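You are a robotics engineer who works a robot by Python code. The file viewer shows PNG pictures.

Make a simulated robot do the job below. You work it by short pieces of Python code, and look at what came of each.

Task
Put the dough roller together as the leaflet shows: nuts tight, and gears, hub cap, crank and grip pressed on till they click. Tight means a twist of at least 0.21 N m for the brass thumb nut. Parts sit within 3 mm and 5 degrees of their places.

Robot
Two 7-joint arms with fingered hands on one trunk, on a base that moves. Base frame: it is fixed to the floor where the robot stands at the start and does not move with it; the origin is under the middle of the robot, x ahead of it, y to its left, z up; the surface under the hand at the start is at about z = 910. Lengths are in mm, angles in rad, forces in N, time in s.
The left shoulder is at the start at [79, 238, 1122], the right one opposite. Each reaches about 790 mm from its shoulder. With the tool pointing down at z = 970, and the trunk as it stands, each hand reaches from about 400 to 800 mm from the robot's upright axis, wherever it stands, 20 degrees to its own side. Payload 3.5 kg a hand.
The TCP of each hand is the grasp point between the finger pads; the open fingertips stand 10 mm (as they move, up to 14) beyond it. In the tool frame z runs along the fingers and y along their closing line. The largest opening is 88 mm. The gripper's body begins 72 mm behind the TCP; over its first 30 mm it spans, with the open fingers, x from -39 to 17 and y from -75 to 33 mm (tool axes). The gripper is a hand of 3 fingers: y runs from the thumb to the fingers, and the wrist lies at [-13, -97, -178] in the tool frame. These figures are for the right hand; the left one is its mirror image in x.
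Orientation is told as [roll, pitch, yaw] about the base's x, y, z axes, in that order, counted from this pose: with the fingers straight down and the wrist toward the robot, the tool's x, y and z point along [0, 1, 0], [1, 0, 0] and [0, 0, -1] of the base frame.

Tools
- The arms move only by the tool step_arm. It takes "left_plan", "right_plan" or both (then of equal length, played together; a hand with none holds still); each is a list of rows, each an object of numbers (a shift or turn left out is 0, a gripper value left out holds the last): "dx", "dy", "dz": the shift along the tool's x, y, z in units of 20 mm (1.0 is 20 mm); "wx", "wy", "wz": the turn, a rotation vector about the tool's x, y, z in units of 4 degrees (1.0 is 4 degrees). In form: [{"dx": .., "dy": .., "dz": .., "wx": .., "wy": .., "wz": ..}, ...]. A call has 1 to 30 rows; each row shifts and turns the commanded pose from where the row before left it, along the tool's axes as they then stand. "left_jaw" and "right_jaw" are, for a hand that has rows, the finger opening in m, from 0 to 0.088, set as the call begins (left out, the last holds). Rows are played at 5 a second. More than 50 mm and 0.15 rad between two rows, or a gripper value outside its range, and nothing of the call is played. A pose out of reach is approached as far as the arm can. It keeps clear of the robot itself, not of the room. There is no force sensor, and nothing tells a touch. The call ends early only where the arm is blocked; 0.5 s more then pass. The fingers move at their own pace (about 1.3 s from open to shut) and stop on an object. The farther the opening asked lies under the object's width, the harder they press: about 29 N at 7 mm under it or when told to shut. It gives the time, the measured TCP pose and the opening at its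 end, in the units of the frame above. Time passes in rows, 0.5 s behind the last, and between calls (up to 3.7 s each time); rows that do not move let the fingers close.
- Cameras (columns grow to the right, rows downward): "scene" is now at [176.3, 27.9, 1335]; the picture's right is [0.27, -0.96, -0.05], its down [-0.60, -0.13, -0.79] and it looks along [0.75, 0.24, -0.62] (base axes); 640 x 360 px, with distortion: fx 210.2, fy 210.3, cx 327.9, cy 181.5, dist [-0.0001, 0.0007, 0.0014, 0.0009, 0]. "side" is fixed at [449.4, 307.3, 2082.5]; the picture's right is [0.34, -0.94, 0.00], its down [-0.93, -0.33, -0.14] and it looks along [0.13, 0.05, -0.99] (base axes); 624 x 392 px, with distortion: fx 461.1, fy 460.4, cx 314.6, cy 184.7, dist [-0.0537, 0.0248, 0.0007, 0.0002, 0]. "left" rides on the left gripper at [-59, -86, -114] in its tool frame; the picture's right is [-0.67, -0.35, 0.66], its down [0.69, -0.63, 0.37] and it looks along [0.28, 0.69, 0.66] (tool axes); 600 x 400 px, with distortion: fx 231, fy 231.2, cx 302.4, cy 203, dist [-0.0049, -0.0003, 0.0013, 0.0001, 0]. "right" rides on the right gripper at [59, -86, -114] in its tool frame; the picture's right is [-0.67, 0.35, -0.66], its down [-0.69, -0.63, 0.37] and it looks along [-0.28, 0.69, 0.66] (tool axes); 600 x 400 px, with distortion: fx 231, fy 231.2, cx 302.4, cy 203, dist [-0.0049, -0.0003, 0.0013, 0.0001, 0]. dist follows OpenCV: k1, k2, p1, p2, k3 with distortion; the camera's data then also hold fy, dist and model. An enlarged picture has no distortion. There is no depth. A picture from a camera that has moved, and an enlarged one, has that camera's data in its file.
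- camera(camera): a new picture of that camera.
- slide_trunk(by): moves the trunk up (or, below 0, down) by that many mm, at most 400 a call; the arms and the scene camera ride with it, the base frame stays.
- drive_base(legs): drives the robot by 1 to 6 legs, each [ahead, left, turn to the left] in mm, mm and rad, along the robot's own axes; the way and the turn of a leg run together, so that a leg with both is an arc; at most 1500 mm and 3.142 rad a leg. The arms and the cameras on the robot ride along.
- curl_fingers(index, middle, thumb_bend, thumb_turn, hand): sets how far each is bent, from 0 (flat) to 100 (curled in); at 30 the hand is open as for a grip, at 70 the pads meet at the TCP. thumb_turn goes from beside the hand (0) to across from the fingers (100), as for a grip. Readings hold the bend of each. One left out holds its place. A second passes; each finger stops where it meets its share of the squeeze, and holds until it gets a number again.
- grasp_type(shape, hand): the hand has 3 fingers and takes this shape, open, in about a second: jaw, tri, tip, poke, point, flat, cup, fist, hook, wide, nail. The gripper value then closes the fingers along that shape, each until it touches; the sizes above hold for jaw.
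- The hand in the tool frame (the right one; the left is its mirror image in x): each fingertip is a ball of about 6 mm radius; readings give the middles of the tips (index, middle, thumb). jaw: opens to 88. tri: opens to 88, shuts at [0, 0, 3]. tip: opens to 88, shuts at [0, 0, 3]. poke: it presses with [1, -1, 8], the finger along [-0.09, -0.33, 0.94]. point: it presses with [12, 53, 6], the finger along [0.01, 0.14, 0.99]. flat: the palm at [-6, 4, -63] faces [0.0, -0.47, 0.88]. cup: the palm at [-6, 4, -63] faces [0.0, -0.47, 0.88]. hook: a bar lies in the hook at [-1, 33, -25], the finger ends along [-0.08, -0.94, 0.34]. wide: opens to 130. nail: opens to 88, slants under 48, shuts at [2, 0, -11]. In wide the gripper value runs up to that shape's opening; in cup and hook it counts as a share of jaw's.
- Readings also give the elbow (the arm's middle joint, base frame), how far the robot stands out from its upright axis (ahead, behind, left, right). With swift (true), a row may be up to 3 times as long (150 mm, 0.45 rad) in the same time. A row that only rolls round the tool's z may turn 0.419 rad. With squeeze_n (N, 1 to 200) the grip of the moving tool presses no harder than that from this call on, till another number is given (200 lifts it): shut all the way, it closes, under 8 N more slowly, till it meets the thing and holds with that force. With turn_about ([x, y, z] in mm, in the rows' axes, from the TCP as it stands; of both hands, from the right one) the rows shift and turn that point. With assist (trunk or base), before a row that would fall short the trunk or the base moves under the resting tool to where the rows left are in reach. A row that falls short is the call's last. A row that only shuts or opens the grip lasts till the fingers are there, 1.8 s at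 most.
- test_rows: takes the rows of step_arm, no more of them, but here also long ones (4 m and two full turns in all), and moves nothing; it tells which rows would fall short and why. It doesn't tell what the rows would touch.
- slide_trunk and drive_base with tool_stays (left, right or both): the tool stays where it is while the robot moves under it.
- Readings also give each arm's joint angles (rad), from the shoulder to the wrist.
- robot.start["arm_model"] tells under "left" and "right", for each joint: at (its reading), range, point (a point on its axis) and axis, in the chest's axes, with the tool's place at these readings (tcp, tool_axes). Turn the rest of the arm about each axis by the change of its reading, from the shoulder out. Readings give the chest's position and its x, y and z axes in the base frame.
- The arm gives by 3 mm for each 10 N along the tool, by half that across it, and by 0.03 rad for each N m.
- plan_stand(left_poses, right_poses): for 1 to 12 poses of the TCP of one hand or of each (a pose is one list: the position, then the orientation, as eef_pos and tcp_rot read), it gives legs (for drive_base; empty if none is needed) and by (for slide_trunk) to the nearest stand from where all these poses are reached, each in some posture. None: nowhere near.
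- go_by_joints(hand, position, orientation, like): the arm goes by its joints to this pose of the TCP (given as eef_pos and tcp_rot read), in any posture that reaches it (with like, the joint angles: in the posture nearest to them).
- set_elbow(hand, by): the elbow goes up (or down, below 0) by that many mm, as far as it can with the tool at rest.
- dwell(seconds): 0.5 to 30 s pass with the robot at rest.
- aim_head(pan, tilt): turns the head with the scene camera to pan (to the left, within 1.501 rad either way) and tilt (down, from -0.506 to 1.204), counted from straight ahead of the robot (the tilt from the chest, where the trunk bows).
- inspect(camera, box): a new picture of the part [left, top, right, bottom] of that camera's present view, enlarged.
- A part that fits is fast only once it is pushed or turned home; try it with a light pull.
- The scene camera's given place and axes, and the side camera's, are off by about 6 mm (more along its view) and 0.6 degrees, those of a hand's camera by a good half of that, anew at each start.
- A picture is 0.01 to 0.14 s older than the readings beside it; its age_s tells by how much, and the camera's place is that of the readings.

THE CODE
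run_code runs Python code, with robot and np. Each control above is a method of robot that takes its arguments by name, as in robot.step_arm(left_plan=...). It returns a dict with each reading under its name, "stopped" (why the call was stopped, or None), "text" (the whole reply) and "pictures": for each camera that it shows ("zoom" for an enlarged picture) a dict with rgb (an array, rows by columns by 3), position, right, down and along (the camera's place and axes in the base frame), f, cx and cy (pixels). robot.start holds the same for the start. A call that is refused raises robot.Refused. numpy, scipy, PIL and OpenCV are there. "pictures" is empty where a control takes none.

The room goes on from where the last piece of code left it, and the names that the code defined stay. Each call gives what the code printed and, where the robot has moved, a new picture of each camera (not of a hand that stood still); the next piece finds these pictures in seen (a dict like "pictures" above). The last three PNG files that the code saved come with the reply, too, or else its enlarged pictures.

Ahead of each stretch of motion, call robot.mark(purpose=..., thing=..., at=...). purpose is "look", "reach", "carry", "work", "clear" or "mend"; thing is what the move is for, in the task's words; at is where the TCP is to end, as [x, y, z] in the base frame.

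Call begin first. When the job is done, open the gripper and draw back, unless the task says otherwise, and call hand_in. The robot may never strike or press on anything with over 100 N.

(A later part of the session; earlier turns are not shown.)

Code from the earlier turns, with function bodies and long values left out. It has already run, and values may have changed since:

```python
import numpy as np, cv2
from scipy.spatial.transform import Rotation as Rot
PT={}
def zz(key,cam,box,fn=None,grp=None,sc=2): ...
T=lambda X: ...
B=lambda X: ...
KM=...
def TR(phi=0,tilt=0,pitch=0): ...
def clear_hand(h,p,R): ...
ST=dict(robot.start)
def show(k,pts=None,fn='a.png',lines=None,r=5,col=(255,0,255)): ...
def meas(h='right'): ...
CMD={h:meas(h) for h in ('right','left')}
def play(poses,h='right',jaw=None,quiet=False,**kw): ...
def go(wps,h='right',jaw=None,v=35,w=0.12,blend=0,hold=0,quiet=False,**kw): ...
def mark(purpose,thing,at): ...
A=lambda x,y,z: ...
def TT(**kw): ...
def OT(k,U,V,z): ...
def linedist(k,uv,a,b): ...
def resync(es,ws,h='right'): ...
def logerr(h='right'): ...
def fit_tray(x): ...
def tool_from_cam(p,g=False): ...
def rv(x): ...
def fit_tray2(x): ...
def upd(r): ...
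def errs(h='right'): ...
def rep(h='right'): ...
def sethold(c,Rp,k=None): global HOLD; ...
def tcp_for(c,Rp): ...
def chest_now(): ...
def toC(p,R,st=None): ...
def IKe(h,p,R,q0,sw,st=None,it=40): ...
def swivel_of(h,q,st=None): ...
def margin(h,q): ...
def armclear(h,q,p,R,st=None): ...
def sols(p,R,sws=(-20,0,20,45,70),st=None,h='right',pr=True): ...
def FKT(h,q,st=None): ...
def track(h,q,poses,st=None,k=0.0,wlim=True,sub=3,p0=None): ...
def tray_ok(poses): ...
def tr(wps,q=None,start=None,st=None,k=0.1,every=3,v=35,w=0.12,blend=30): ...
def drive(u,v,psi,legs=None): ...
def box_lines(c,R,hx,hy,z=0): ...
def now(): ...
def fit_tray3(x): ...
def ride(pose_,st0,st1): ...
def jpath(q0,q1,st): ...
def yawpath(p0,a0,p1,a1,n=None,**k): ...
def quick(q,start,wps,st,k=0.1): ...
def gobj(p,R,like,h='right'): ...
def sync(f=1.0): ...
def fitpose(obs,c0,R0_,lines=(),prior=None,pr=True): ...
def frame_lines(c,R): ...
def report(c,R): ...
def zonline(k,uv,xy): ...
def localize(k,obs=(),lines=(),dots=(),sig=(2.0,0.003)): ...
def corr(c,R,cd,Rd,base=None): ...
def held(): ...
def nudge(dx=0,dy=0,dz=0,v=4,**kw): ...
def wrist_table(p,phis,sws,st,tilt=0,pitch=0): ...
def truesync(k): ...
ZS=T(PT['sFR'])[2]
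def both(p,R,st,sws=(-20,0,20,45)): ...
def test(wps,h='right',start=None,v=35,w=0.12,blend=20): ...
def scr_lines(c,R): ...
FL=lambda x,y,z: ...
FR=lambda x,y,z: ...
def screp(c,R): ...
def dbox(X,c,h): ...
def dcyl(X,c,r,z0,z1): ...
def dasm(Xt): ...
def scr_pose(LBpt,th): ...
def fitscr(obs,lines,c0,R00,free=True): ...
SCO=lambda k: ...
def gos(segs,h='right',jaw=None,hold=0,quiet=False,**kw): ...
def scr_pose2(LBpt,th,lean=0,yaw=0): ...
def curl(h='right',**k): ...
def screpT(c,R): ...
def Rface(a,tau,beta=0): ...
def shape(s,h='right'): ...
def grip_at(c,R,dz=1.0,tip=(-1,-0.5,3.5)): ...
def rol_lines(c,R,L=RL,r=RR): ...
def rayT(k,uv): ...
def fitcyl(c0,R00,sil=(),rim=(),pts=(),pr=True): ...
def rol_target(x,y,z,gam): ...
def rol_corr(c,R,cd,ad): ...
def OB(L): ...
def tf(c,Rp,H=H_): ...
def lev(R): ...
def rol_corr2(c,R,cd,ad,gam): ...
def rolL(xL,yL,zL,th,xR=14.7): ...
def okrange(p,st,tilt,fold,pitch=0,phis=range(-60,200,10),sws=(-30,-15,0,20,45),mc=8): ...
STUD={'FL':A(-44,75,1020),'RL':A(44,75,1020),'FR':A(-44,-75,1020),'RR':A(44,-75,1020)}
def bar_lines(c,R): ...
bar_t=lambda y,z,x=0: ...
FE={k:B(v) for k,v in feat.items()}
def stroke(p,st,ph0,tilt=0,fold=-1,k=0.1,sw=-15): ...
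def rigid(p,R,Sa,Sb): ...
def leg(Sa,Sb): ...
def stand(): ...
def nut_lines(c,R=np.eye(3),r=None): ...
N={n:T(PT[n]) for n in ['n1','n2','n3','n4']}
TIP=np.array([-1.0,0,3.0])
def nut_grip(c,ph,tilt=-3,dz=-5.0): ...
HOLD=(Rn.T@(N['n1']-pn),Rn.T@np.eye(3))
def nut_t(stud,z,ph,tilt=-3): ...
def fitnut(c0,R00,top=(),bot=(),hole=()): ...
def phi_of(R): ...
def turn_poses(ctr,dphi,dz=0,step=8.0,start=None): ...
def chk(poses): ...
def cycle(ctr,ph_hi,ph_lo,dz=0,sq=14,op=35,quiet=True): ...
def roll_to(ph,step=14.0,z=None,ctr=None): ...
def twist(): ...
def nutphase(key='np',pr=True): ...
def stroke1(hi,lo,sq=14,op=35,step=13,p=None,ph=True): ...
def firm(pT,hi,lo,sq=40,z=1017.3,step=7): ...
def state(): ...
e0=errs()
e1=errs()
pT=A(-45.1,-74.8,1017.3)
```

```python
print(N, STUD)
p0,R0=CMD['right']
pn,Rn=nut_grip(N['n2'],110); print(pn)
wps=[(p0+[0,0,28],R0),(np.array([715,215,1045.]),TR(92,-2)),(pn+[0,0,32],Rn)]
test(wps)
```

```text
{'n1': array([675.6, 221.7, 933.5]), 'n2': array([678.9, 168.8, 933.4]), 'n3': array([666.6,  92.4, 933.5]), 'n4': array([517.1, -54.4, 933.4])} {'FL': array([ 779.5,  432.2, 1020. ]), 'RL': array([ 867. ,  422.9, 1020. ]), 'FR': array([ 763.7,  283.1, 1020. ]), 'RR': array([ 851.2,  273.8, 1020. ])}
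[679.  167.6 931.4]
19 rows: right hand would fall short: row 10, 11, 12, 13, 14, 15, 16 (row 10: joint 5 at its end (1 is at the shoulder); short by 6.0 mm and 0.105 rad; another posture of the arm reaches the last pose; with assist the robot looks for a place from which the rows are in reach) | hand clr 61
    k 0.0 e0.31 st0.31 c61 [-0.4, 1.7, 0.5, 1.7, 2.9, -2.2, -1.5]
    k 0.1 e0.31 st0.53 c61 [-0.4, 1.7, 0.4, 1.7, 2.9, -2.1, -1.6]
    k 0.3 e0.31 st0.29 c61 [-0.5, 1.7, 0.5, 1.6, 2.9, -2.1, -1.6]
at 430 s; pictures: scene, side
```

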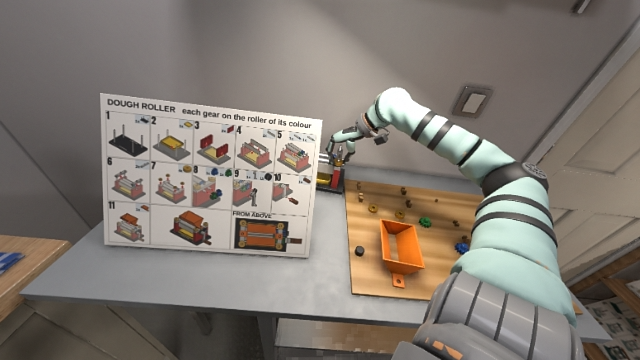

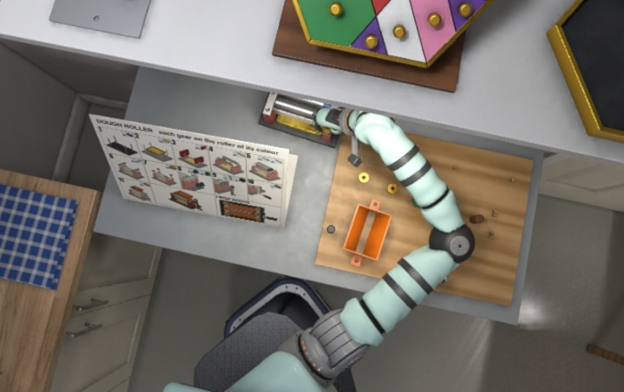

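```python
print(np.round(ST['right_joint angles'],2), ST['right_elbow'] if 'right_elbow' in ST else [k for k in ST])
print(KM['right']['rng'])
for ph in (110,90,70,50):
    pn,Rn=nut_grip(N['n2'],ph)
    wps=[(p0+[0,0,28],R0),(np.array([715,215,1045.]),TR((73+ph)/2,-2)),(pn+[0,0,32],Rn),(pn,Rn)]
    print(ph); test(wps); tr(wps,every=3)
```

```text
[-0.2  1.6  0.5  1.6  2.3 -1.4 -0. ] [547.6, 52.4, 1142.4]
[[-1.2  3. ]
 [-0.4  2.6]
 [-2.6  2.6]
 [ 0.   2.5]
 [-2.9  2.9]
 [-2.9  2.9]
 [-3.   3. ]]
110
19 rows: right hand would fall short: row 9, 10, 11, 12, 13, 14, 15 (row 9: joint 5 at its end (1 is at the shoulder); short by 5.0 mm and 0.07 rad; another posture of the arm reaches the last pose; with assist the robot looks for a place from which the rows are in reach) | hand clr 62
    k 0.0 e0.33 st0.35 c62 [-0.4, 1.7, 0.3, 1.6, 2.9, -2.1, -1.7]
    k 0.1 e0.31 st0.33 c62 [-0.4, 1.7, 0.3, 1.6, 2.9, -2.1, -1.7]
    k 0.3 e0.32 st0.39 c62 [-0.4, 1.7, 0.3, 1.6, 2.9, -2.1, -1.7]
   0 [ 763.  283. 1034.] [-0.13, 1.63, 0.51, 1.62, 2.28, -1.4, 0.02] e 0.0 sw -6 elb [ 553.  -15. 1147.] clr 113
   3 [ 753.  270. 1045.] [0.02, 1.6, 0.45, 1.51, 2.53, -1.67, -0.24] e 0.0 sw -12 elb [ 560.   -7. 1136.] clr 106
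   6 [ 742.  254. 1045.] [0.17, 1.6, 0.33, 1.4, 2.78, -1.96, -0.47] e 0.0 sw -14 elb [ 568.    5. 1134.] clr 84
   9 [ 732.  239. 1045.] [0.21, 1.55, 0.34, 1.42, 2.86, -2.2, -0.58] e 0.11 sw -18 elb [ 571.    8. 1121.] clr 68
   12 [ 721.  224. 1045.] [0.01, 1.64, 0.4, 1.53, 2.86, -2.17, -0.92] e 0.26 sw -8 elb [ 560.   -5. 1146.] clr 62
   15 [ 699.  193. 1008.] [-0.8, 1.8, 0.87, 1.61, 2.86, -2.0, -1.49] e 0.27 sw 14 elb [ 541.  -14. 1201.] clr 77
   18 [679. 168. 931.] [-0.21, 1.67, 0.23, 1.63, 2.86, -2.2, -1.56] e 0.13 sw 10 elb [ 551.  -18. 1148.] clr 97
   maxerr 0.308 maxstep 0.6 minclr 62
90
18 rows: right hand would fall short: row 9, 10, 11, 12, 13, 14 (row 9: joint 5 at its end (1 is at the shoulder); short by 4.0 mm and 0.052 rad; another posture of the arm reaches the last pose; with assist the robot looks for a place from which the rows are in reach) | hand clr 68
    k 0.0 e0.25 st0.41 c68 [-0.3, 1.5, 0.5, 1.6, 2.9, -2.3, -1.2]
    k 0.1 e0.26 st0.57 c68 [-0.4, 1.6, 0.4, 1.6, 2.9, -2.1, -1.3]
    k 0.3 e0.25 st0.23 c68 [-0.2, 1.6, 0.4, 1.6, 2.9, -2.1, -1.3]
   0 [ 763.  283. 1033.] [-0.13, 1.63, 0.51, 1.62, 2.28, -1.4, 0.02] e 0.0 sw -6 elb [ 553.  -15. 1147.] clr 113
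   3 [ 752.  268. 1045.] [0.01, 1.59, 0.48, 1.52, 2.51, -1.67, -0.23] e 0.0 sw -13 elb [ 559.   -9. 1134.] clr 106
   6 [ 741.  252. 1045.] [0.12, 1.59, 0.38, 1.42, 2.76, -1.95, -0.45] e 0.0 sw -14 elb [ 566.    1. 1132.] clr 88
   9 [ 729.  235. 1045.] [0.16, 1.53, 0.4, 1.45, 2.85, -2.19, -0.56] e 0.1 sw -19 elb [ 567.    3. 1117.] clr 74
   12 [ 717.  218. 1044.] [-0.07, 1.62, 0.49, 1.54, 2.86, -2.16, -0.89] e 0.24 sw -9 elb [ 556.  -12. 1143.] clr 68
   15 [686. 177. 978.] [-0.52, 1.62, 0.66, 1.64, 2.86, -2.07, -1.26] e 0.17 sw 4 elb [ 532.  -40. 1154.] clr 94
   17 [679. 168. 931.] [-0.15, 1.41, 0.42, 1.61, 2.86, -2.37, -1.07] e 0.11 sw -10 elb [ 538.  -32. 1080.] clr 80
   maxerr 0.252 maxstep 0.49 minclr 68
70
17 rows: right hand would fall short: row 10, 11, 12 (row 10: joint 5 at its end (1 is at the shoulder); short by 8.0 mm and 0.105 rad; another posture of the arm reaches the last pose; with assist the robot looks for a place from which the rows are in reach) | hand clr 76
    k 0.0 e0.18 st0.25 c76 [-0.4, 1.4, 0.6, 1.6, 2.9, -2.1, -1.0]
    k 0.1 e0.19 st0.36 c76 [-0.4, 1.4, 0.6, 1.6, 2.9, -2.1, -1.0]
    k 0.3 e0.19 st0.22 c76 [-0.4, 1.4, 0.6, 1.6, 2.9, -2.1, -1.0]
   0 [ 763.  283. 1033.] [-0.13, 1.63, 0.51, 1.62, 2.28, -1.4, 0.02] e 0.0 sw -6 elb [ 553.  -15. 1147.] clr 113
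   3 [ 751.  267. 1045.] [-0.01, 1.58, 0.5, 1.53, 2.5, -1.67, -0.21] e 0.0 sw -13 elb [ 558.  -10. 1133.] clr 106
   6 [ 738.  249. 1045.] [0.08, 1.57, 0.44, 1.44, 2.74, -1.95, -0.42] e 0.0 sw -15 elb [ 563.   -3. 1128.] clr 93
   9 [ 725.  230. 1045.] [0.06, 1.55, 0.47, 1.47, 2.85, -2.14, -0.57] e 0.09 sw -17 elb [ 562.   -5. 1122.] clr 80
   12 [ 708.  206. 1029.] [-0.19, 1.57, 0.6, 1.56, 2.86, -2.13, -0.84] e 0.18 sw -10 elb [ 546.  -26. 1133.] clr 83
   15 [678. 168. 948.] [-0.23, 1.35, 0.6, 1.6, 2.86, -2.29, -0.83] e 0.04 sw -16 elb [ 524.  -45. 1070.] clr 70
   16 [678. 168. 931.] [-0.25, 1.34, 0.57, 1.59, 2.85, -2.26, -0.87] e 0.0 sw -14 elb [ 522.  -47. 1069.] clr 69
   maxerr 0.181 maxstep 0.35 minclr 69
50
15 rows: right hand would fall short: row 9, 10 (row 9: joint 5 at its end (1 is at the shoulder); short by 6.0 mm and 0.052 rad; another posture of the arm reaches the last pose; with assist the robot looks for a place from which the rows are in reach) | hand clr 86
    k 0.0 e0.11 st0.27 c52 [-0.3, 1.2, 0.7, 1.7, 2.7, -2.0, -0.7]
    k 0.1 e0.17 st0.28 c62 [-0.4, 1.3, 0.7, 1.7, 2.7, -2.0, -0.8]
    k 0.3 e0.10 st0.18 c57 [-0.4, 1.3, 0.7, 1.7, 2.7, -2.0, -0.7]
   0 [ 762.  283. 1033.] [-0.13, 1.63, 0.51, 1.62, 2.28, -1.4, 0.02] e 0.0 sw -6 elb [ 553.  -15. 1147.] clr 113
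   3 [ 749.  264. 1045.] [-0.03, 1.57, 0.53, 1.54, 2.51, -1.69, -0.21] e 0.0 sw -14 elb [ 556.  -13. 1130.] clr 106
   6 [ 733.  241. 1045.] [0.03, 1.56, 0.5, 1.46, 2.75, -1.98, -0.42] e 0.0 sw -16 elb [ 560.   -8. 1126.] clr 96
   9 [ 718.  219. 1044.] [0.06, 1.6, 0.4, 1.44, 2.84, -2.07, -0.68] e 0.15 sw -12 elb [ 562.   -4. 1135.] clr 87
   12 [685. 178. 978.] [-0.32, 1.36, 0.76, 1.64, 2.79, -2.11, -0.64] e 0.0 sw -18 elb [ 516.  -56. 1081.] clr 81
   14 [678. 168. 931.] [-0.33, 1.23, 0.72, 1.69, 2.65, -2.05, -0.69] e 0.0 sw -20 elb [ 498.  -63. 1048.] clr 48
   maxerr 0.153 maxstep 0.35 minclr 48
at 430 s; pictures: scene, side
```

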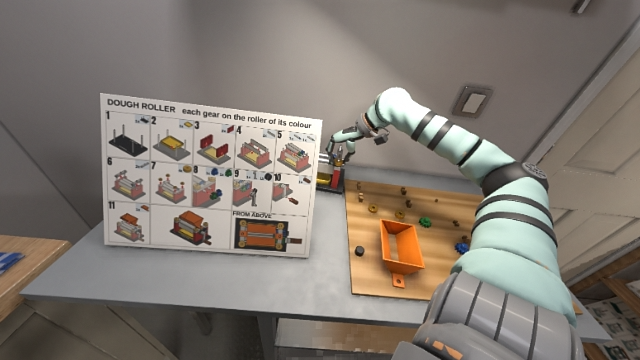

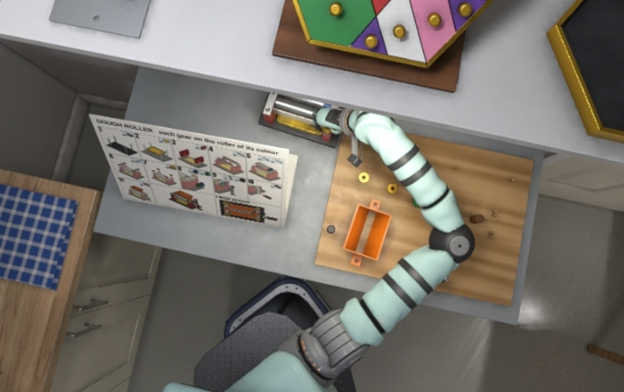

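```python
R0=np.array([[0,1,0],[1,0,0],[0,0,-1.]]); R0.setflags(write=False)
print(np.abs(TR(73,0)-CMD['right'][1]).max(), errs())
pc,Rc_=CMD['right']
for ph in (110,90):
    pn,Rn=nut_grip(N['n2'],ph)
    wps=[(pc+[0,0,28],Rc_),(np.array([715,215,1045.]),TR((73+ph)/2,-2)),(pn+[0,0,32],Rn),(pn,Rn)]
    print(ph); test(wps); tr(wps,every=2)
```

```text
0.0 (array([-0.8,  0. ,  0.8]), array([0.2, 0.1, 0.3]))
110
9 rows: every row is in reach | hand clr 108
    k 0.0 e0.00 st0.14 c23 [-0.3, 1.1, 0.8, 1.8, 2.5, -2.0, -0.5]
    k 0.1 e0.00 st0.15 c21 [-0.3, 1.1, 0.8, 1.8, 2.5, -2.0, -0.5]
    k 0.3 e0.00 st0.16 c26 [-0.3, 1.1, 0.8, 1.8, 2.5, -2.0, -0.5]
   0 [ 762.  283. 1033.] [-0.13, 1.63, 0.51, 1.62, 2.28, -1.4, 0.02] e 0.0 sw -6 elb [ 553.  -16. 1146.] clr 113
   2 [ 737.  246. 1045.] [-0.19, 1.49, 0.74, 1.66, 2.39, -1.69, -0.04] e 0.0 sw -18 elb [ 540.  -33. 1114.] clr 108
   4 [ 707.  206. 1027.] [-0.27, 1.35, 0.88, 1.72, 2.52, -1.9, -0.17] e 0.0 sw -25 elb [ 520.  -52. 1081.] clr 81
   6 [685. 177. 976.] [-0.32, 1.22, 0.87, 1.76, 2.58, -2.01, -0.38] e 0.0 sw -26 elb [ 496.  -64. 1046.] clr 46
   8 [678. 168. 931.] [-0.32, 1.12, 0.81, 1.77, 2.51, -2.0, -0.49] e 0.0 sw -27 elb [ 482.  -66. 1022.] clr 22
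   maxerr 0.0 maxstep 0.15 minclr 22
90
8 rows: every row is in reach | hand clr 109
    k 0.0 e0.00 st0.16 c9 [-0.4, 1.0, 0.9, 1.9, 2.3, -1.8, -0.3]
    k 0.1 e0.00 st0.16 c2 [-0.4, 1.0, 0.9, 1.9, 2.3, -1.8, -0.2]
    k 0.3 e0.00 st0.16 c1 [-0.4, 1.0, 0.9, 1.9, 2.3, -1.8, -0.2]
   0 [ 762.  283. 1034.] [-0.13, 1.63, 0.52, 1.62, 2.28, -1.41, 0.02] e 0.0 sw -7 elb [ 552.  -16. 1146.] clr 113
   2 [ 729.  235. 1045.] [-0.26, 1.44, 0.84, 1.73, 2.34, -1.7, 0.05] e 0.0 sw -21 elb [ 530.  -44. 1104.] clr 104
   4 [ 698.  194. 1008.] [-0.34, 1.24, 0.95, 1.85, 2.36, -1.83, -0.05] e 0.0 sw -27 elb [ 497.  -66. 1057.] clr 57
   6 [678. 169. 949.] [-0.37, 1.06, 0.92, 1.92, 2.31, -1.86, -0.2] e 0.0 sw -30 elb [ 463.  -75. 1012.] clr 12
   7 [678. 169. 931.] [-0.36, 1.02, 0.89, 1.92, 2.27, -1.84, -0.24] e 0.0 sw -31 elb [ 458.  -73. 1002.] clr 2
   maxerr 0.0 maxstep 0.16 minclr 2
at 430 s; pictures: scene, side
```

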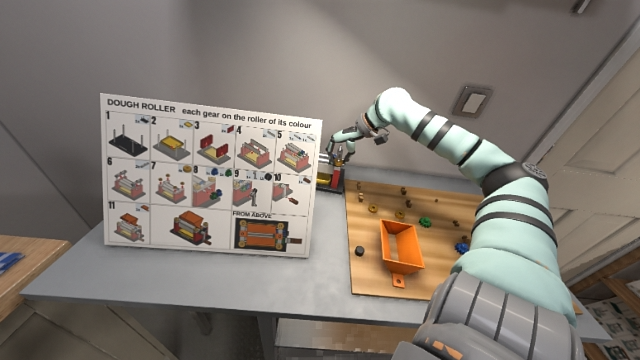

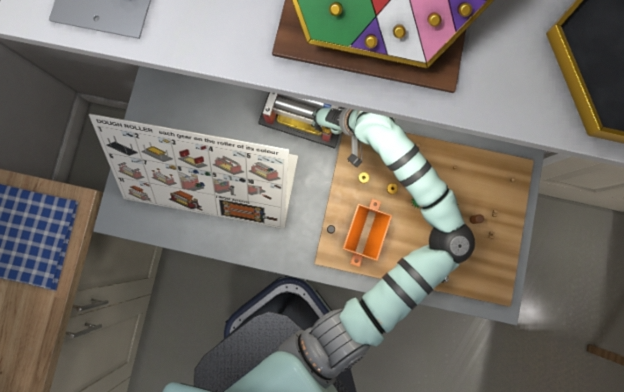

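```python
for n in ('n2','n3','n4'):
  for ph in (110,125,140,155):
    pn,Rn=nut_grip(N[n],ph)
    wps=[(pc+[0,0,28],Rc_),(np.array([715,215,1045.]),TR((73+ph)/2,-2)),(pn+[0,0,32],Rn),(pn,Rn)]
    print(n,ph,end=''); tr(wps,every=0)
r=robot.plan_stand(right_poses=[list(B([500,100,1900]))+[0,-1.5,0]]); print(r['text'])
```

```text
n2 110   8 [678. 168. 931.] [-0.32, 1.12, 0.81, 1.77, 2.51, -2.0, -0.49] e 0.0 sw -27 elb [ 482.  -66. 1022.] clr 22
   maxerr 0.0 maxstep 0.15 minclr 22
n2 125   10 [678. 168. 931.] [-0.3, 1.22, 0.71, 1.68, 2.67, -2.11, -0.67] e 0.0 sw -22 elb [ 501.  -59. 1042.] clr 42
   maxerr 0.0 maxstep 0.13 minclr 42
n2 140   12 [678. 168. 931.] [-0.41, 1.45, 0.59, 1.59, 2.83, -2.03, -1.04] e 0.0 sw -4 elb [ 519.  -56. 1104.] clr 104
   maxerr 0.069 maxstep 0.32 minclr 76
n2 155   14 [678. 168. 931.] [-0.28, 1.51, 0.43, 1.55, 2.86, -2.14, -1.19] e 0.07 sw -1 elb [ 536.  -38. 1110.] clr 105
   maxerr 0.141 maxstep 0.4 minclr 63
n3 110   9 [666.  92. 931.] [-0.49, 1.05, 0.99, 1.72, 2.64, -2.16, -0.56] e 0.0 sw -27 elb [ 444.  -92. 1024.] clr 24
   maxerr 0.0 maxstep 0.16 minclr 24
n3 125   10 [666.  92. 931.] [-0.59, 1.2, 0.9, 1.63, 2.78, -2.14, -0.85] e 0.0 sw -14 elb [ 462.  -95. 1069.] clr 69
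   maxerr 0.0 maxstep 0.28 minclr 67
n3 140   12 [666.  92. 931.] [-0.67, 1.36, 0.8, 1.57, 2.84, -2.11, -1.15] e 0.06 sw -2 elb [ 483.  -87. 1107.] clr 107
   maxerr 0.137 maxstep 0.44 minclr 68
n3 155   14 [666.  91. 931.] [-0.68, 1.41, 0.77, 1.6, 2.86, -2.21, -1.28] e 0.08 sw 0 elb [ 490.  -81. 1118.] clr 117
   maxerr 0.149 maxstep 0.29 minclr 80
n4 110   15 [516. -55. 931.] [-1.07, 0.66, 1.24, 1.88, 2.86, -2.23, -0.94] e 0.0 sw -11 elb [ 267. -142. 1080.] clr 97
   maxerr 0.067 maxstep 0.24 minclr 47
n4 125   16 [516. -55. 931.] [-1.09, 0.73, 1.2, 1.9, 2.86, -2.29, -1.09] e 0.06 sw -7 elb [ 283. -145. 1090.] clr 100
   maxerr 0.153 maxstep 0.39 minclr 62
n4 140   17 [516. -55. 931.] [-1.12, 0.8, 1.15, 1.91, 2.86, -2.35, -1.25] e 0.1 sw -3 elb [ 299. -148. 1106.] clr 110
   maxerr 0.226 maxstep 0.38 minclr 64
n4 155   18 [517. -55. 931.] [-1.15, 0.88, 1.12, 1.93, 2.86, -2.41, -1.42] e 0.11 sw 1 elb [ 317. -148. 1121.] clr 117
   maxerr 0.253 maxstep 0.36 minclr 84
legs: []
by: 200.0
at 430 s; pictures: scene, side
```

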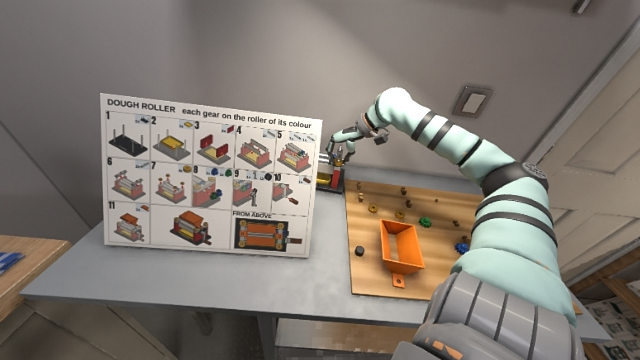

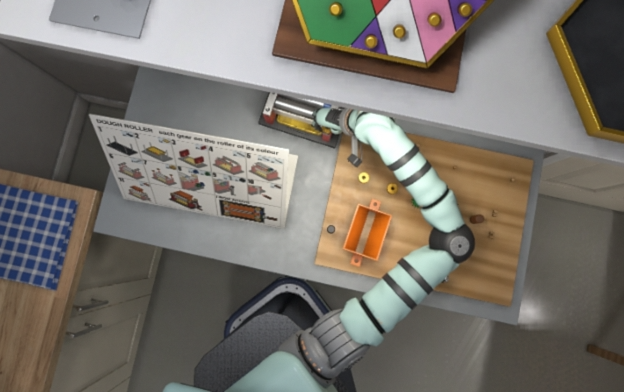

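```python
pc,Rc_=CMD['right']
mark('clear','brass nut (front right)',pc+[0,0,28])
play([CMD['right'],(pc+[0,0,8],Rc_),(pc+[0,0,26],Rc_)],jaw=38,quiet=True)
pn,Rn=nut_grip(N['n2'],122)
mark('reach','second brass nut',pn)
wps=[(np.array([715,215,1043.]),TR(98,-2)),(pn+[0,0,32],Rn)]
test(wps)
go(wps,v=30,w=0.12,blend=25)
print(ST['right_elbow'],np.round(ST['right_joint angles'],2))
zz('h','right',[150,100,450,400]); show('h',[B(N['n2']),B(N['n3'])])
```

```text
9 rows: every row is in reach | hand clr 108
    k 0.0 e0.00 st0.12 c57 [-0.3, 1.3, 0.8, 1.7, 2.7, -2.1, -0.6]
    k 0.1 e0.00 st0.13 c56 [-0.3, 1.3, 0.8, 1.7, 2.7, -2.1, -0.6]
    k 0.3 e0.00 st0.14 c62 [-0.4, 1.3, 0.8, 1.7, 2.7, -2.1, -0.6]
t=434.0 right cmd [677.9 168.1 963.4] err [ 1.3 -1.9  1.6] [0.19, 0.19, -0.13] eeferr [-1.5 -2.3 -0.1] w 38.8 elb [ 499.  -63. 1059.] q [-0.35, 1.26, 0.82, 1.7, 2.74, -2.13, -0.58] 
[502.5, 0.8, 1058.8] [-0.3  1.3  0.8  1.7  2.7 -2.1 -0.6]
at 434 s; pictures: scene, right, side, a.png
```

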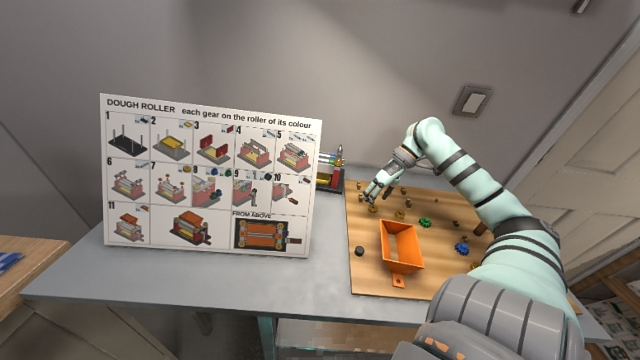

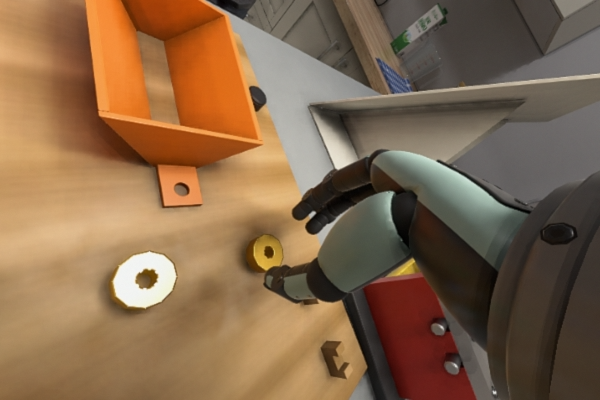

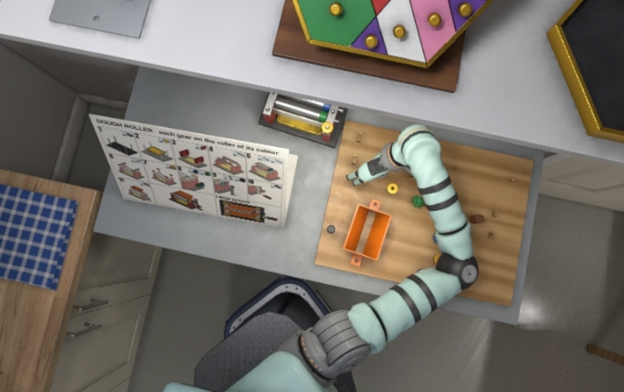

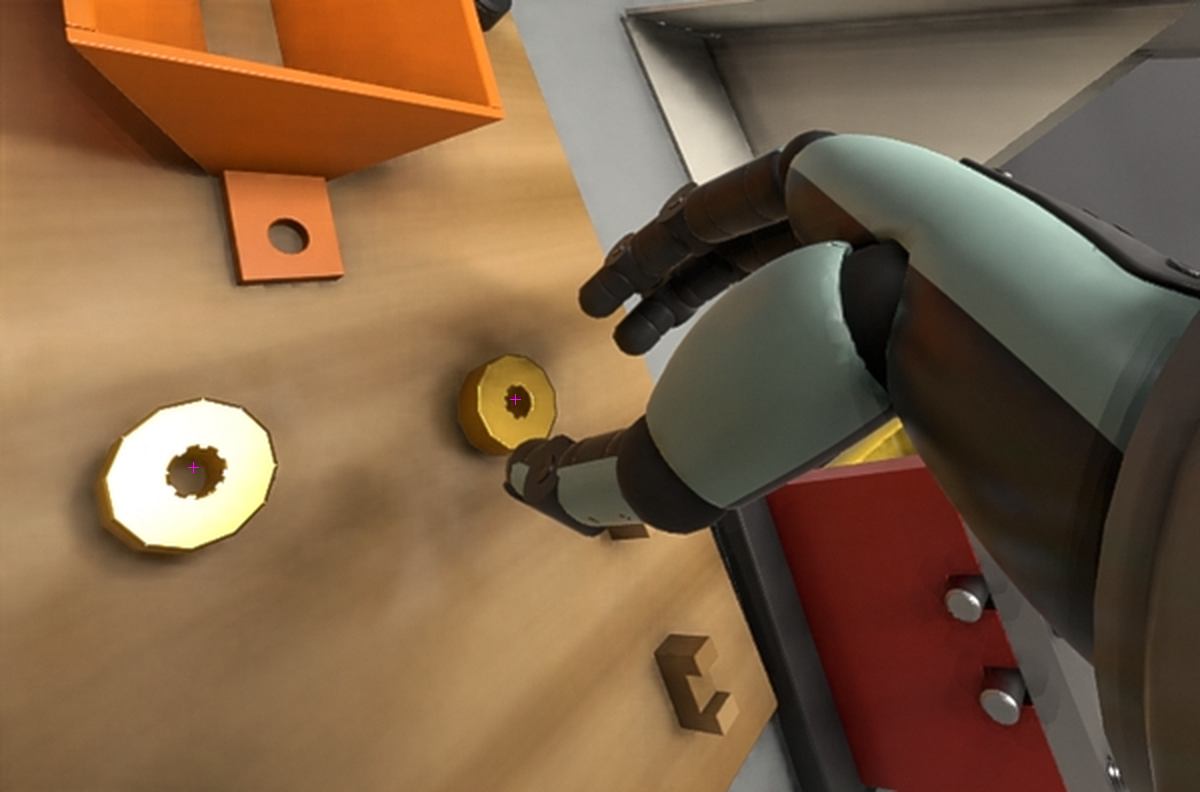

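```python
localize('h',[('h',(518,402),N['n2']),('h',(196,472),N['n3']),('h',(288,236),T(PT['hf']))])
pt,Rt=tool_from_cam('h',True); print(pt-CMD['right'][0], np.degrees(Rot.from_matrix(Rt@CMD['right'][1].T).as_rotvec()))
print(TIP)
```

```text
loc [-0.9 -0.  -0.8] [0.01, -0.01, -0.01] res [ 0. -0. -1. -1.  0.  1.]
[ 0.5 -1.9  0.8] [ 0.2  0.2 -0.1]
[-1.  0.  3.]
at 434 s; pictures: none, as the robot has not moved
```

```python
pg=pn+np.array([-0.5,1.5,-0.6])
go([(pg,Rn)],v=16,quiet=True)
play([CMD['right']]*3,jaw=12,squeeze_n=10)
print(ST['right_fingertips'])
zz('g','right',[235,215,325,280]); 
for ph in (120,130,140):
    pf,Rf=nut_t(STUD['FL'],1047,ph)
    wps=[(pg+[0,0,40],Rn),(np.array([735,240,1062.]),TR(115,-3)),(np.array([778,400,1060.]),TR(ph,-3)),(pf,Rf)]
    print(ph); test(wps); tr(wps,every=0)
print(HOLD)
```

```text
t=436.5 right cmd [677.4 169.6 930.8] err [0.  0.7 1.6] [0.11, 0.22, -0.28] eeferr [-0.9 -0.8  0.2] w 20.9 elb [ 495.  -61. 1036.] q [-0.3, 1.2, 0.75, 1.71, 2.65, -2.1, -0.62] 
[[5.6, 17.1, 3.2], [-10.2, 17.1, 2.6], [0.7, -16.6, 2.6]]
120
12 rows: every row is in reach | hand clr 41
    k 0.0 e0.00 st0.38 c41 [1.2, 1.2, -0.4, 1.0, 2.5, -2.1, -0.5]
    k 0.1 e0.00 st0.37 c41 [1.2, 1.2, -0.4, 1.0, 2.5, -2.1, -0.4]
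    k 0.3 e0.00 st0.33 c41 [1.2, 1.2, -0.4, 1.0, 2.5, -2.1, -0.4]
   11 [ 781.  432. 1044.] [1.21, 1.2, -0.43, 0.97, 2.51, -2.1, -0.44] e 0.0 sw -30 elb [ 624.  180. 1122.] clr 41
   maxerr 0.0 maxstep 0.36 minclr 41
130
12 rows: every row is in reach | hand clr 27
    k 0.0 e0.00 st0.36 c27 [1.3, 1.1, -0.4, 0.8, 2.6, -2.3, -0.5]
    k 0.1 e0.00 st0.36 c27 [1.3, 1.1, -0.5, 0.8, 2.6, -2.3, -0.5]
    k 0.3 e0.00 st0.35 c27 [1.3, 1.2, -0.5, 0.8, 2.6, -2.3, -0.5]
   11 [ 781.  432. 1044.] [1.3, 1.15, -0.46, 0.82, 2.62, -2.3, -0.52] e 0.0 sw -32 elb [ 623.  204. 1129.] clr 27
   maxerr 0.0 maxstep 0.36 minclr 27
140
12 rows: every row is in reach | hand clr 16
    k 0.0 e0.01 st0.38 c16 [1.4, 1.0, -0.4, 0.6, 2.7, -2.6, -0.5]
    k 0.1 e0.01 st0.38 c16 [1.4, 1.1, -0.4, 0.6, 2.7, -2.6, -0.5]
    k 0.3 e0.00 st0.37 c16 [1.4, 1.1, -0.5, 0.6, 2.7, -2.5, -0.6]
   11 [ 781.  433. 1044.] [1.39, 1.06, -0.42, 0.64, 2.71, -2.59, -0.53] e 0.0 sw -39 elb [ 620.  235. 1138.] clr 16
   maxerr 0.004 maxstep 0.38 minclr 16
(array([ 0.8,  0.5, -3.1]), array([[-0.9, -0.3, -0. ],
       [-0.3,  0.9,  0. ],
       [ 0. ,  0. , -1. ]]))
at 437 s; pictures: scene, right, side, 915_zoom.png
```

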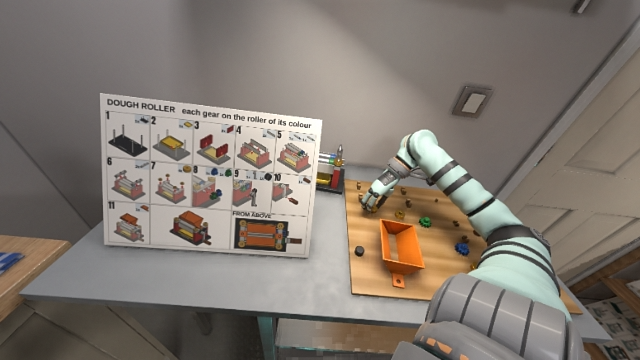

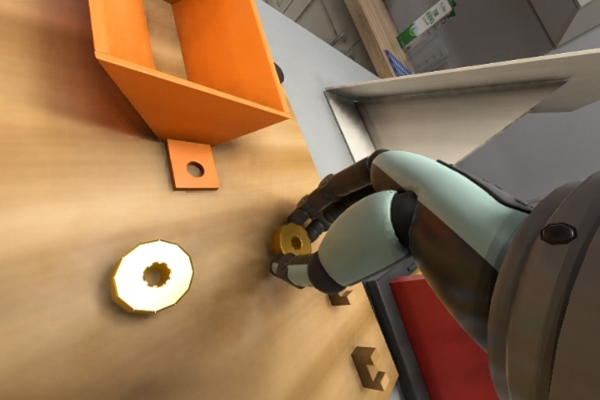

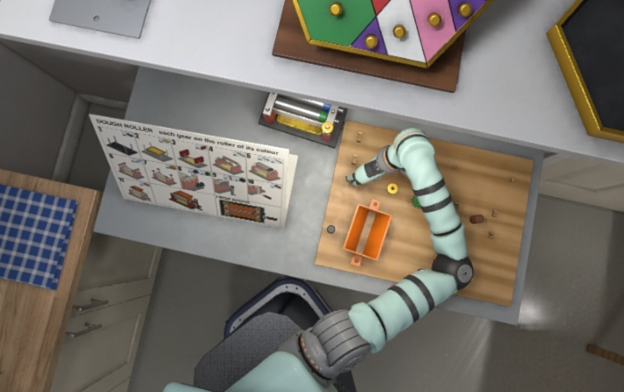

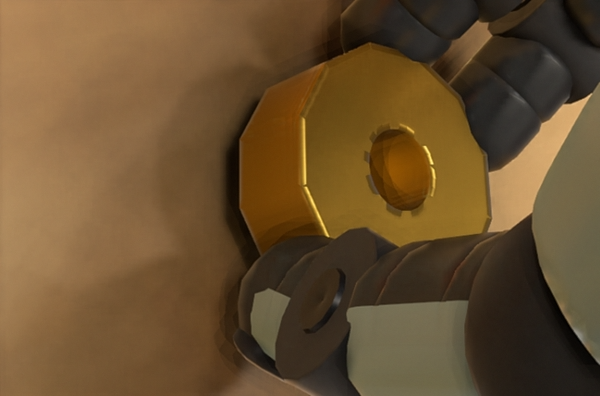

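```python
pf,Rf=nut_t(STUD['FL'],1047,130)
mark('carry','second brass nut',pf-[0,0,22])
wps=[(pg+[0,0,40],Rn),(np.array([735,240,1060.]),TR(115,-3)),(np.array([778,400,1058.]),TR(126,-3)),(pf,Rf)]
go(wps,v=28,w=0.12,blend=18)
print(ST['right_fingertips'])
zz('g','right',[215,190,345,310]); show('g',FE,'a.png')
zz('h','right',[150,100,450,400]); show('h',FE,'b.png')
```

```text
t=440.1 right cmd [ 780.6  432.4 1044. ] err [ 3.  -3.9  1.9] [-0.24, -0.0, -0.24] eeferr [ 1.6 -4.   1.3] w 21.7 elb [ 622.  199. 1128.] q [1.29, 1.16, -0.45, 0.84, 2.63, -2.32, -0.5] 
[[6.1, 15.1, 3.2], [-10.2, 17.1, 2.6], [-1.0, -17.0, 2.5]]
at 440 s; pictures: scene, right, side, a.png, b.png
```

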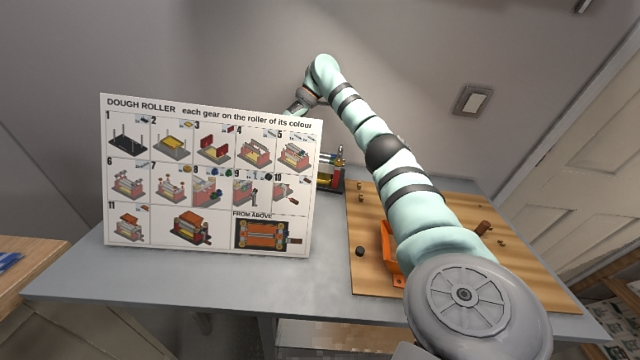

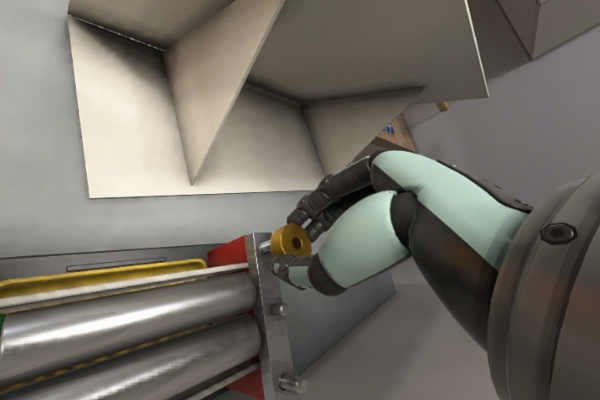

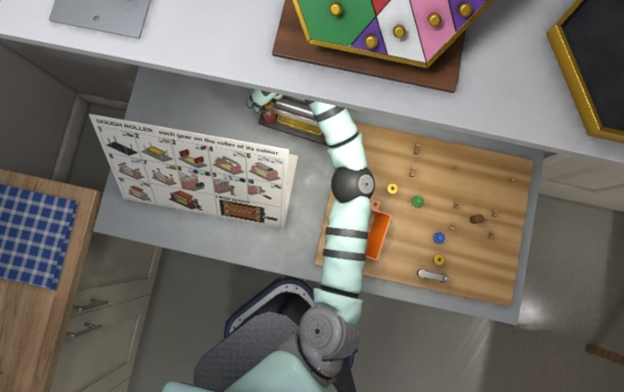

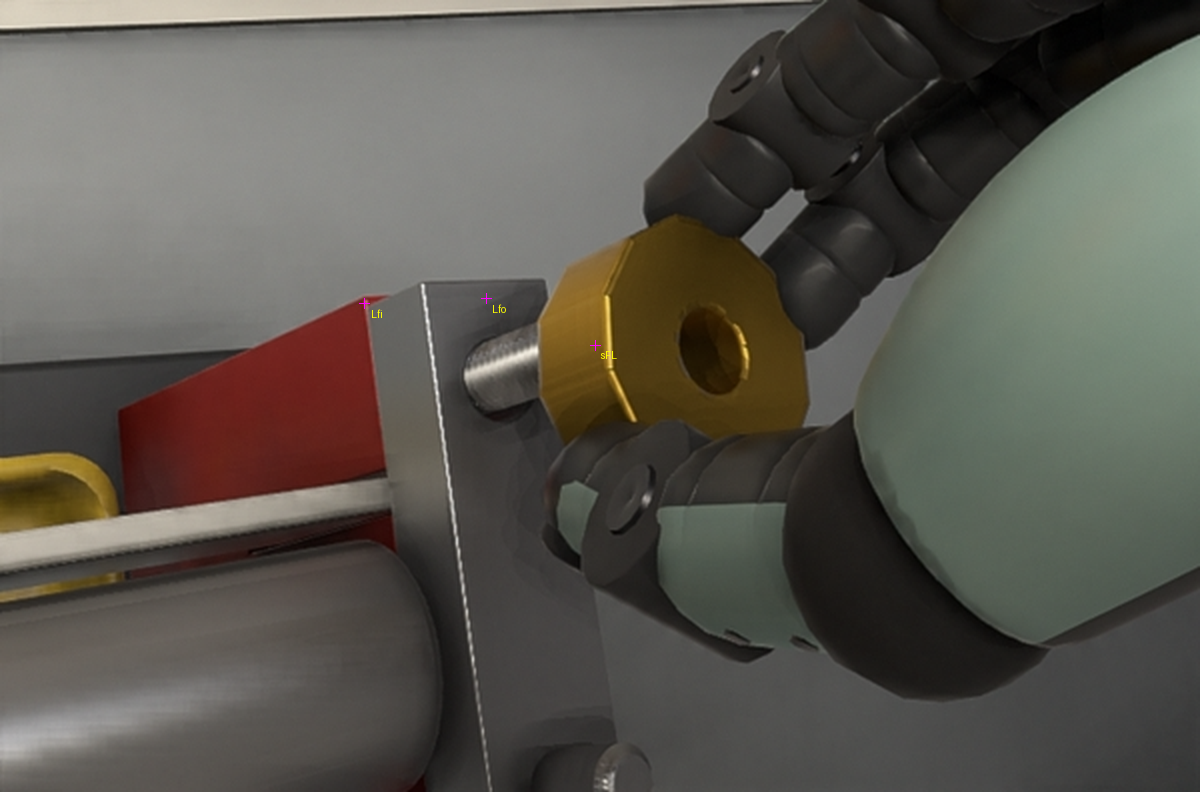

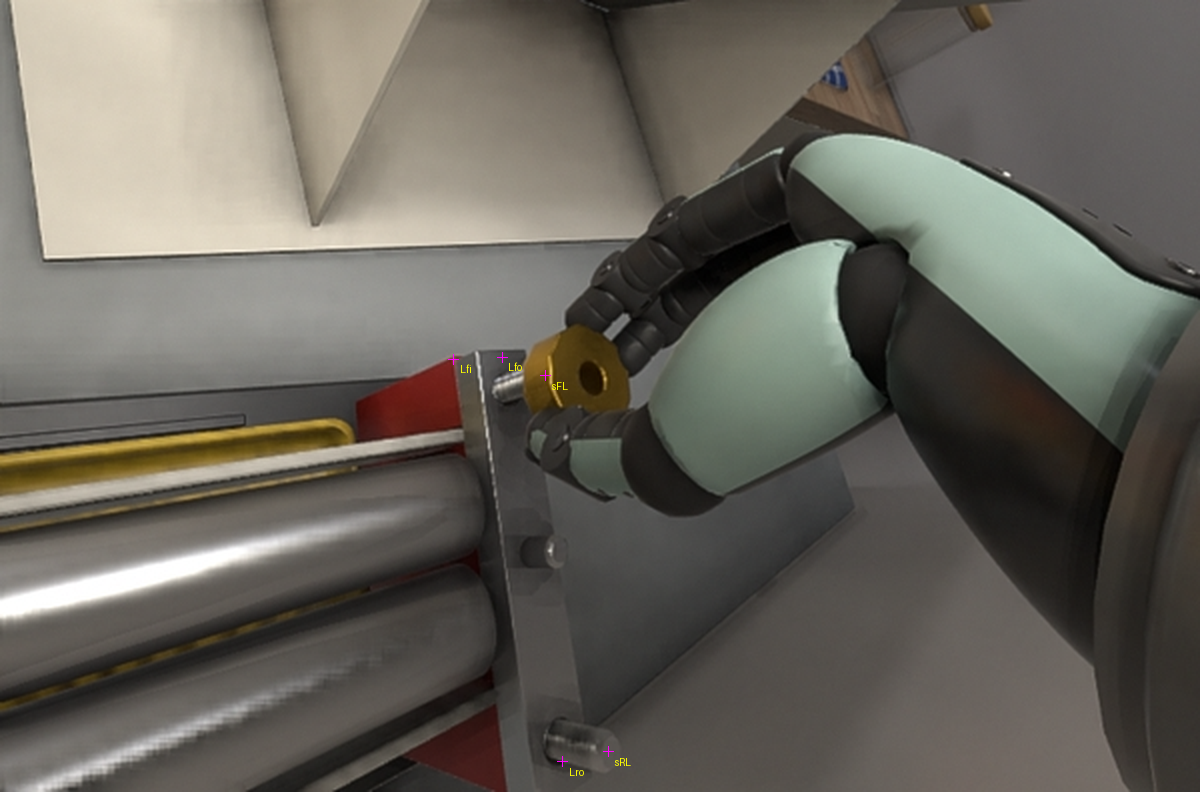

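```python
zz('g2','right',[250,215,325,270]); show('g2',FE,'a.png')
zz('h2','right',[255,355,325,400]); show('h2',FE,'b.png')
```

```text
at 440 s; pictures: a.png, b.png
```

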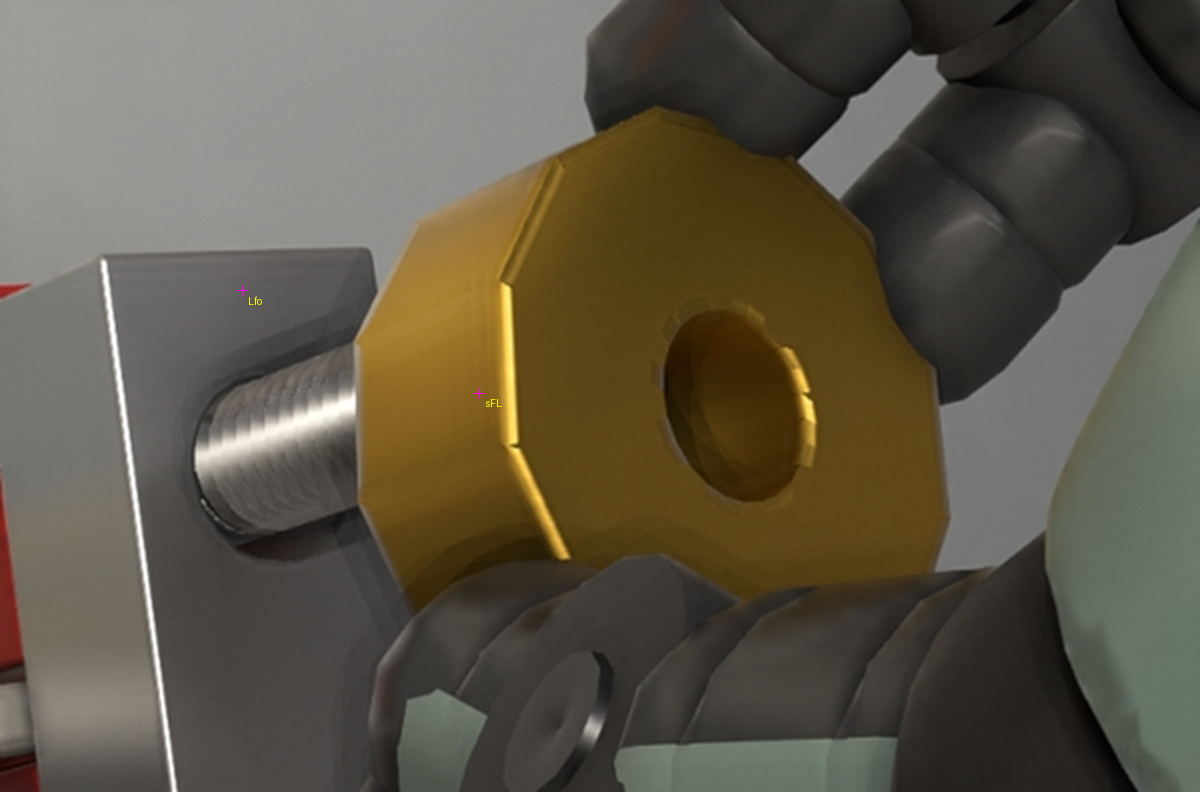

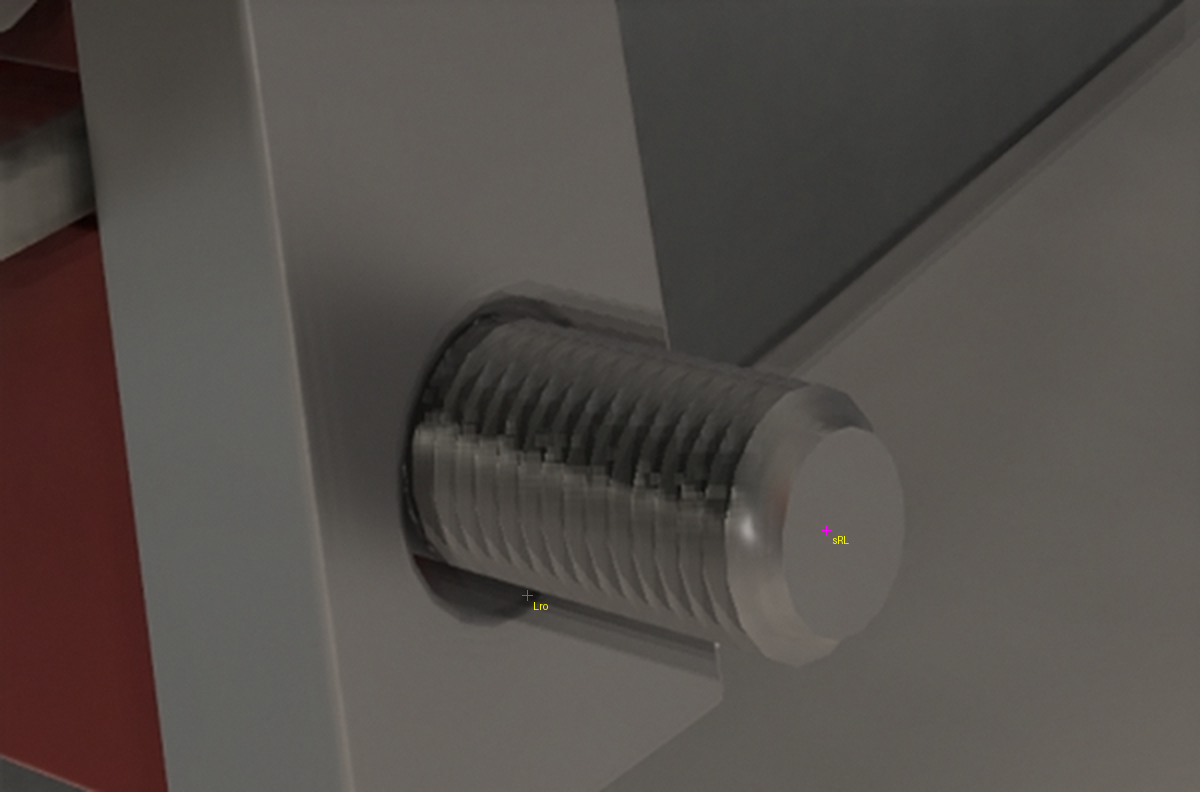

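```python
def studline(s): return np.r_[STUD[s][:2],1005.],np.r_[STUD[s][:2],ZS]
a_,b_=studline('FL')
localize('g2',[('h2',(843,533),T(FE['sRL'])),('g',(365,298),T(FE['Lfi'])),('g',(120,408),T(FE['Lfi'])-[0,0,70])],lines=[('g2',(270,454),a_,b_),('g2',(354,426),a_,b_)])
pt,Rt=tool_from_cam('g2',True); print('true-cmd',pt-CMD['right'][0])
c,Rn_=fitnut(pt+Rt@HOLD[0],np.eye(3),top=[('g2',u) for u in [(660,108),(556,160),(505,285),(512,445),(937,370),(948,520),(872,238),(795,160)]],bot=[('g2',u) for u in [(418,222),(357,343),(360,500)]],hole=[('g2',(735,405))])
print('nut',c,'off',c-STUD['FL'],'axis',Rn_[:,2].round(3).tolist(),'in tool',Rt.T@(c-pt))
show('g2',FE,'a.png',lines=nut_lines(c,Rn_)+[[B(a_),B(b_)]])
```

```text
loc [ 0.1  1.  -1.5] [-0.15, -0.11, -0.09] res [-0. -0.  2. -2. -1.  2. -1.  1.]
true-cmd [ 3.5 -3.2  0.1]
cyl [784.45, 430.57, 1045.51, -1.67, 2.47] res [ 0.1  0.1 -0.1  0.   0.1 -0.  -0.  -0.1  0.1 -0.1 -0.1 -0.1  0.1  0.1]
nut [ 784.5  430.6 1045.5] off [ 4.9 -1.7 25.5] axis [-0.043, 0.029, 0.999] in tool [-1.2  0.8 -1.3]
at 440 s; pictures: a.png
```

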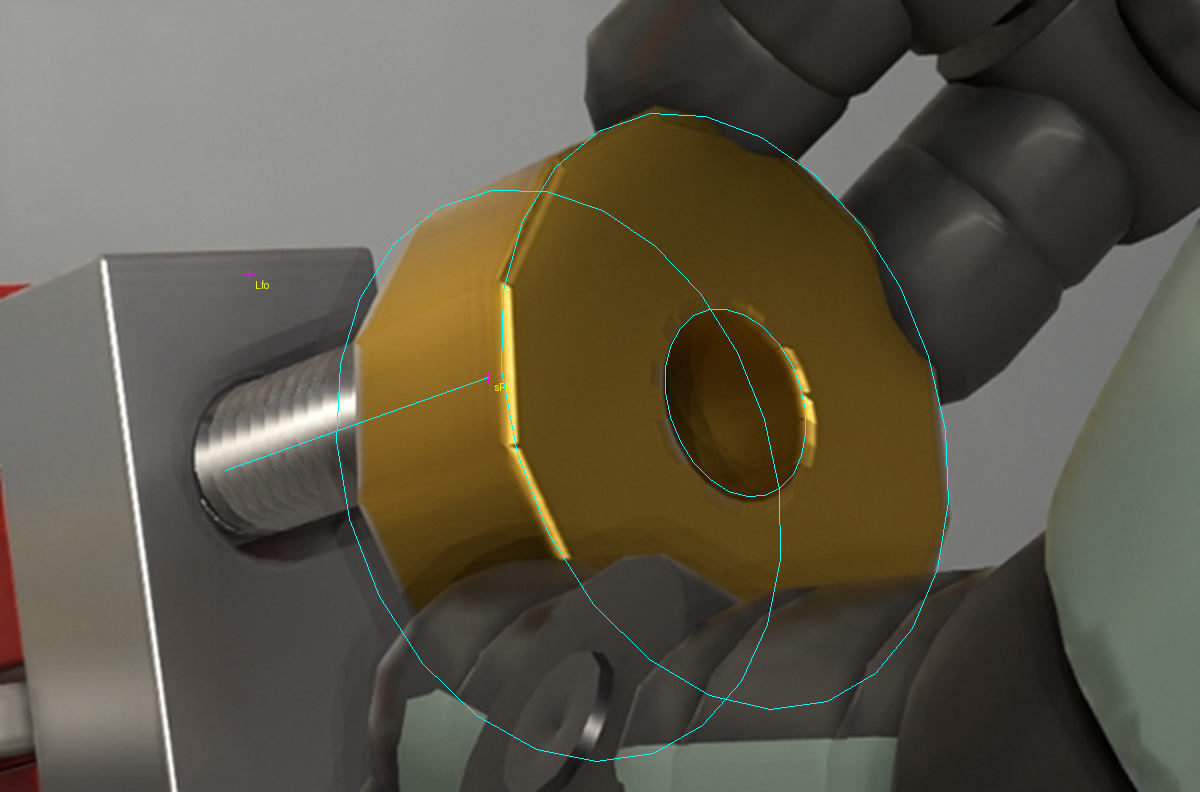

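```python
tgt=np.r_[STUD['FL'][:2],1042.0]
pk,Rk=corr(c,Rn_,tgt,np.eye(3)); print(pk, phi_of(Rk), Rk[:,2].round(3).tolist(), clear_hand('right',pk,Rk))
go([(pk,Rk)],v=4,w=0.04)
print(ST['right_fingertips'])
zz('g2','right',[250,215,325,270]); show('g2',FE,'a.png')
zz('h2','right',[255,355,325,400]); show('h2',FE,'b.png')
zz('g','right',[215,190,345,310]); show('g',FE,'c.png')
```

```text
[ 775.6  434.1 1040.7] 129.97948531291536 [-0.003, 0.063, -0.998] 24.66855293318224
t=440.8 right cmd [ 775.6  434.1 1040.7] err [ 2.4 -2.3 -0.5] [-0.39, -0.01, -0.25] eeferr [ 1.4 -2.2 -0.2] w 21.7 elb [ 624.  199. 1128.] q [1.26, 1.16, -0.43, 0.85, 2.66, -2.3, -0.5] 
[[6.1, 15.1, 3.2], [-10.2, 17.1, 2.6], [-1.0, -17.0, 2.5]]
at 441 s; pictures: scene, right, side, a.png, b.png, c.png
```

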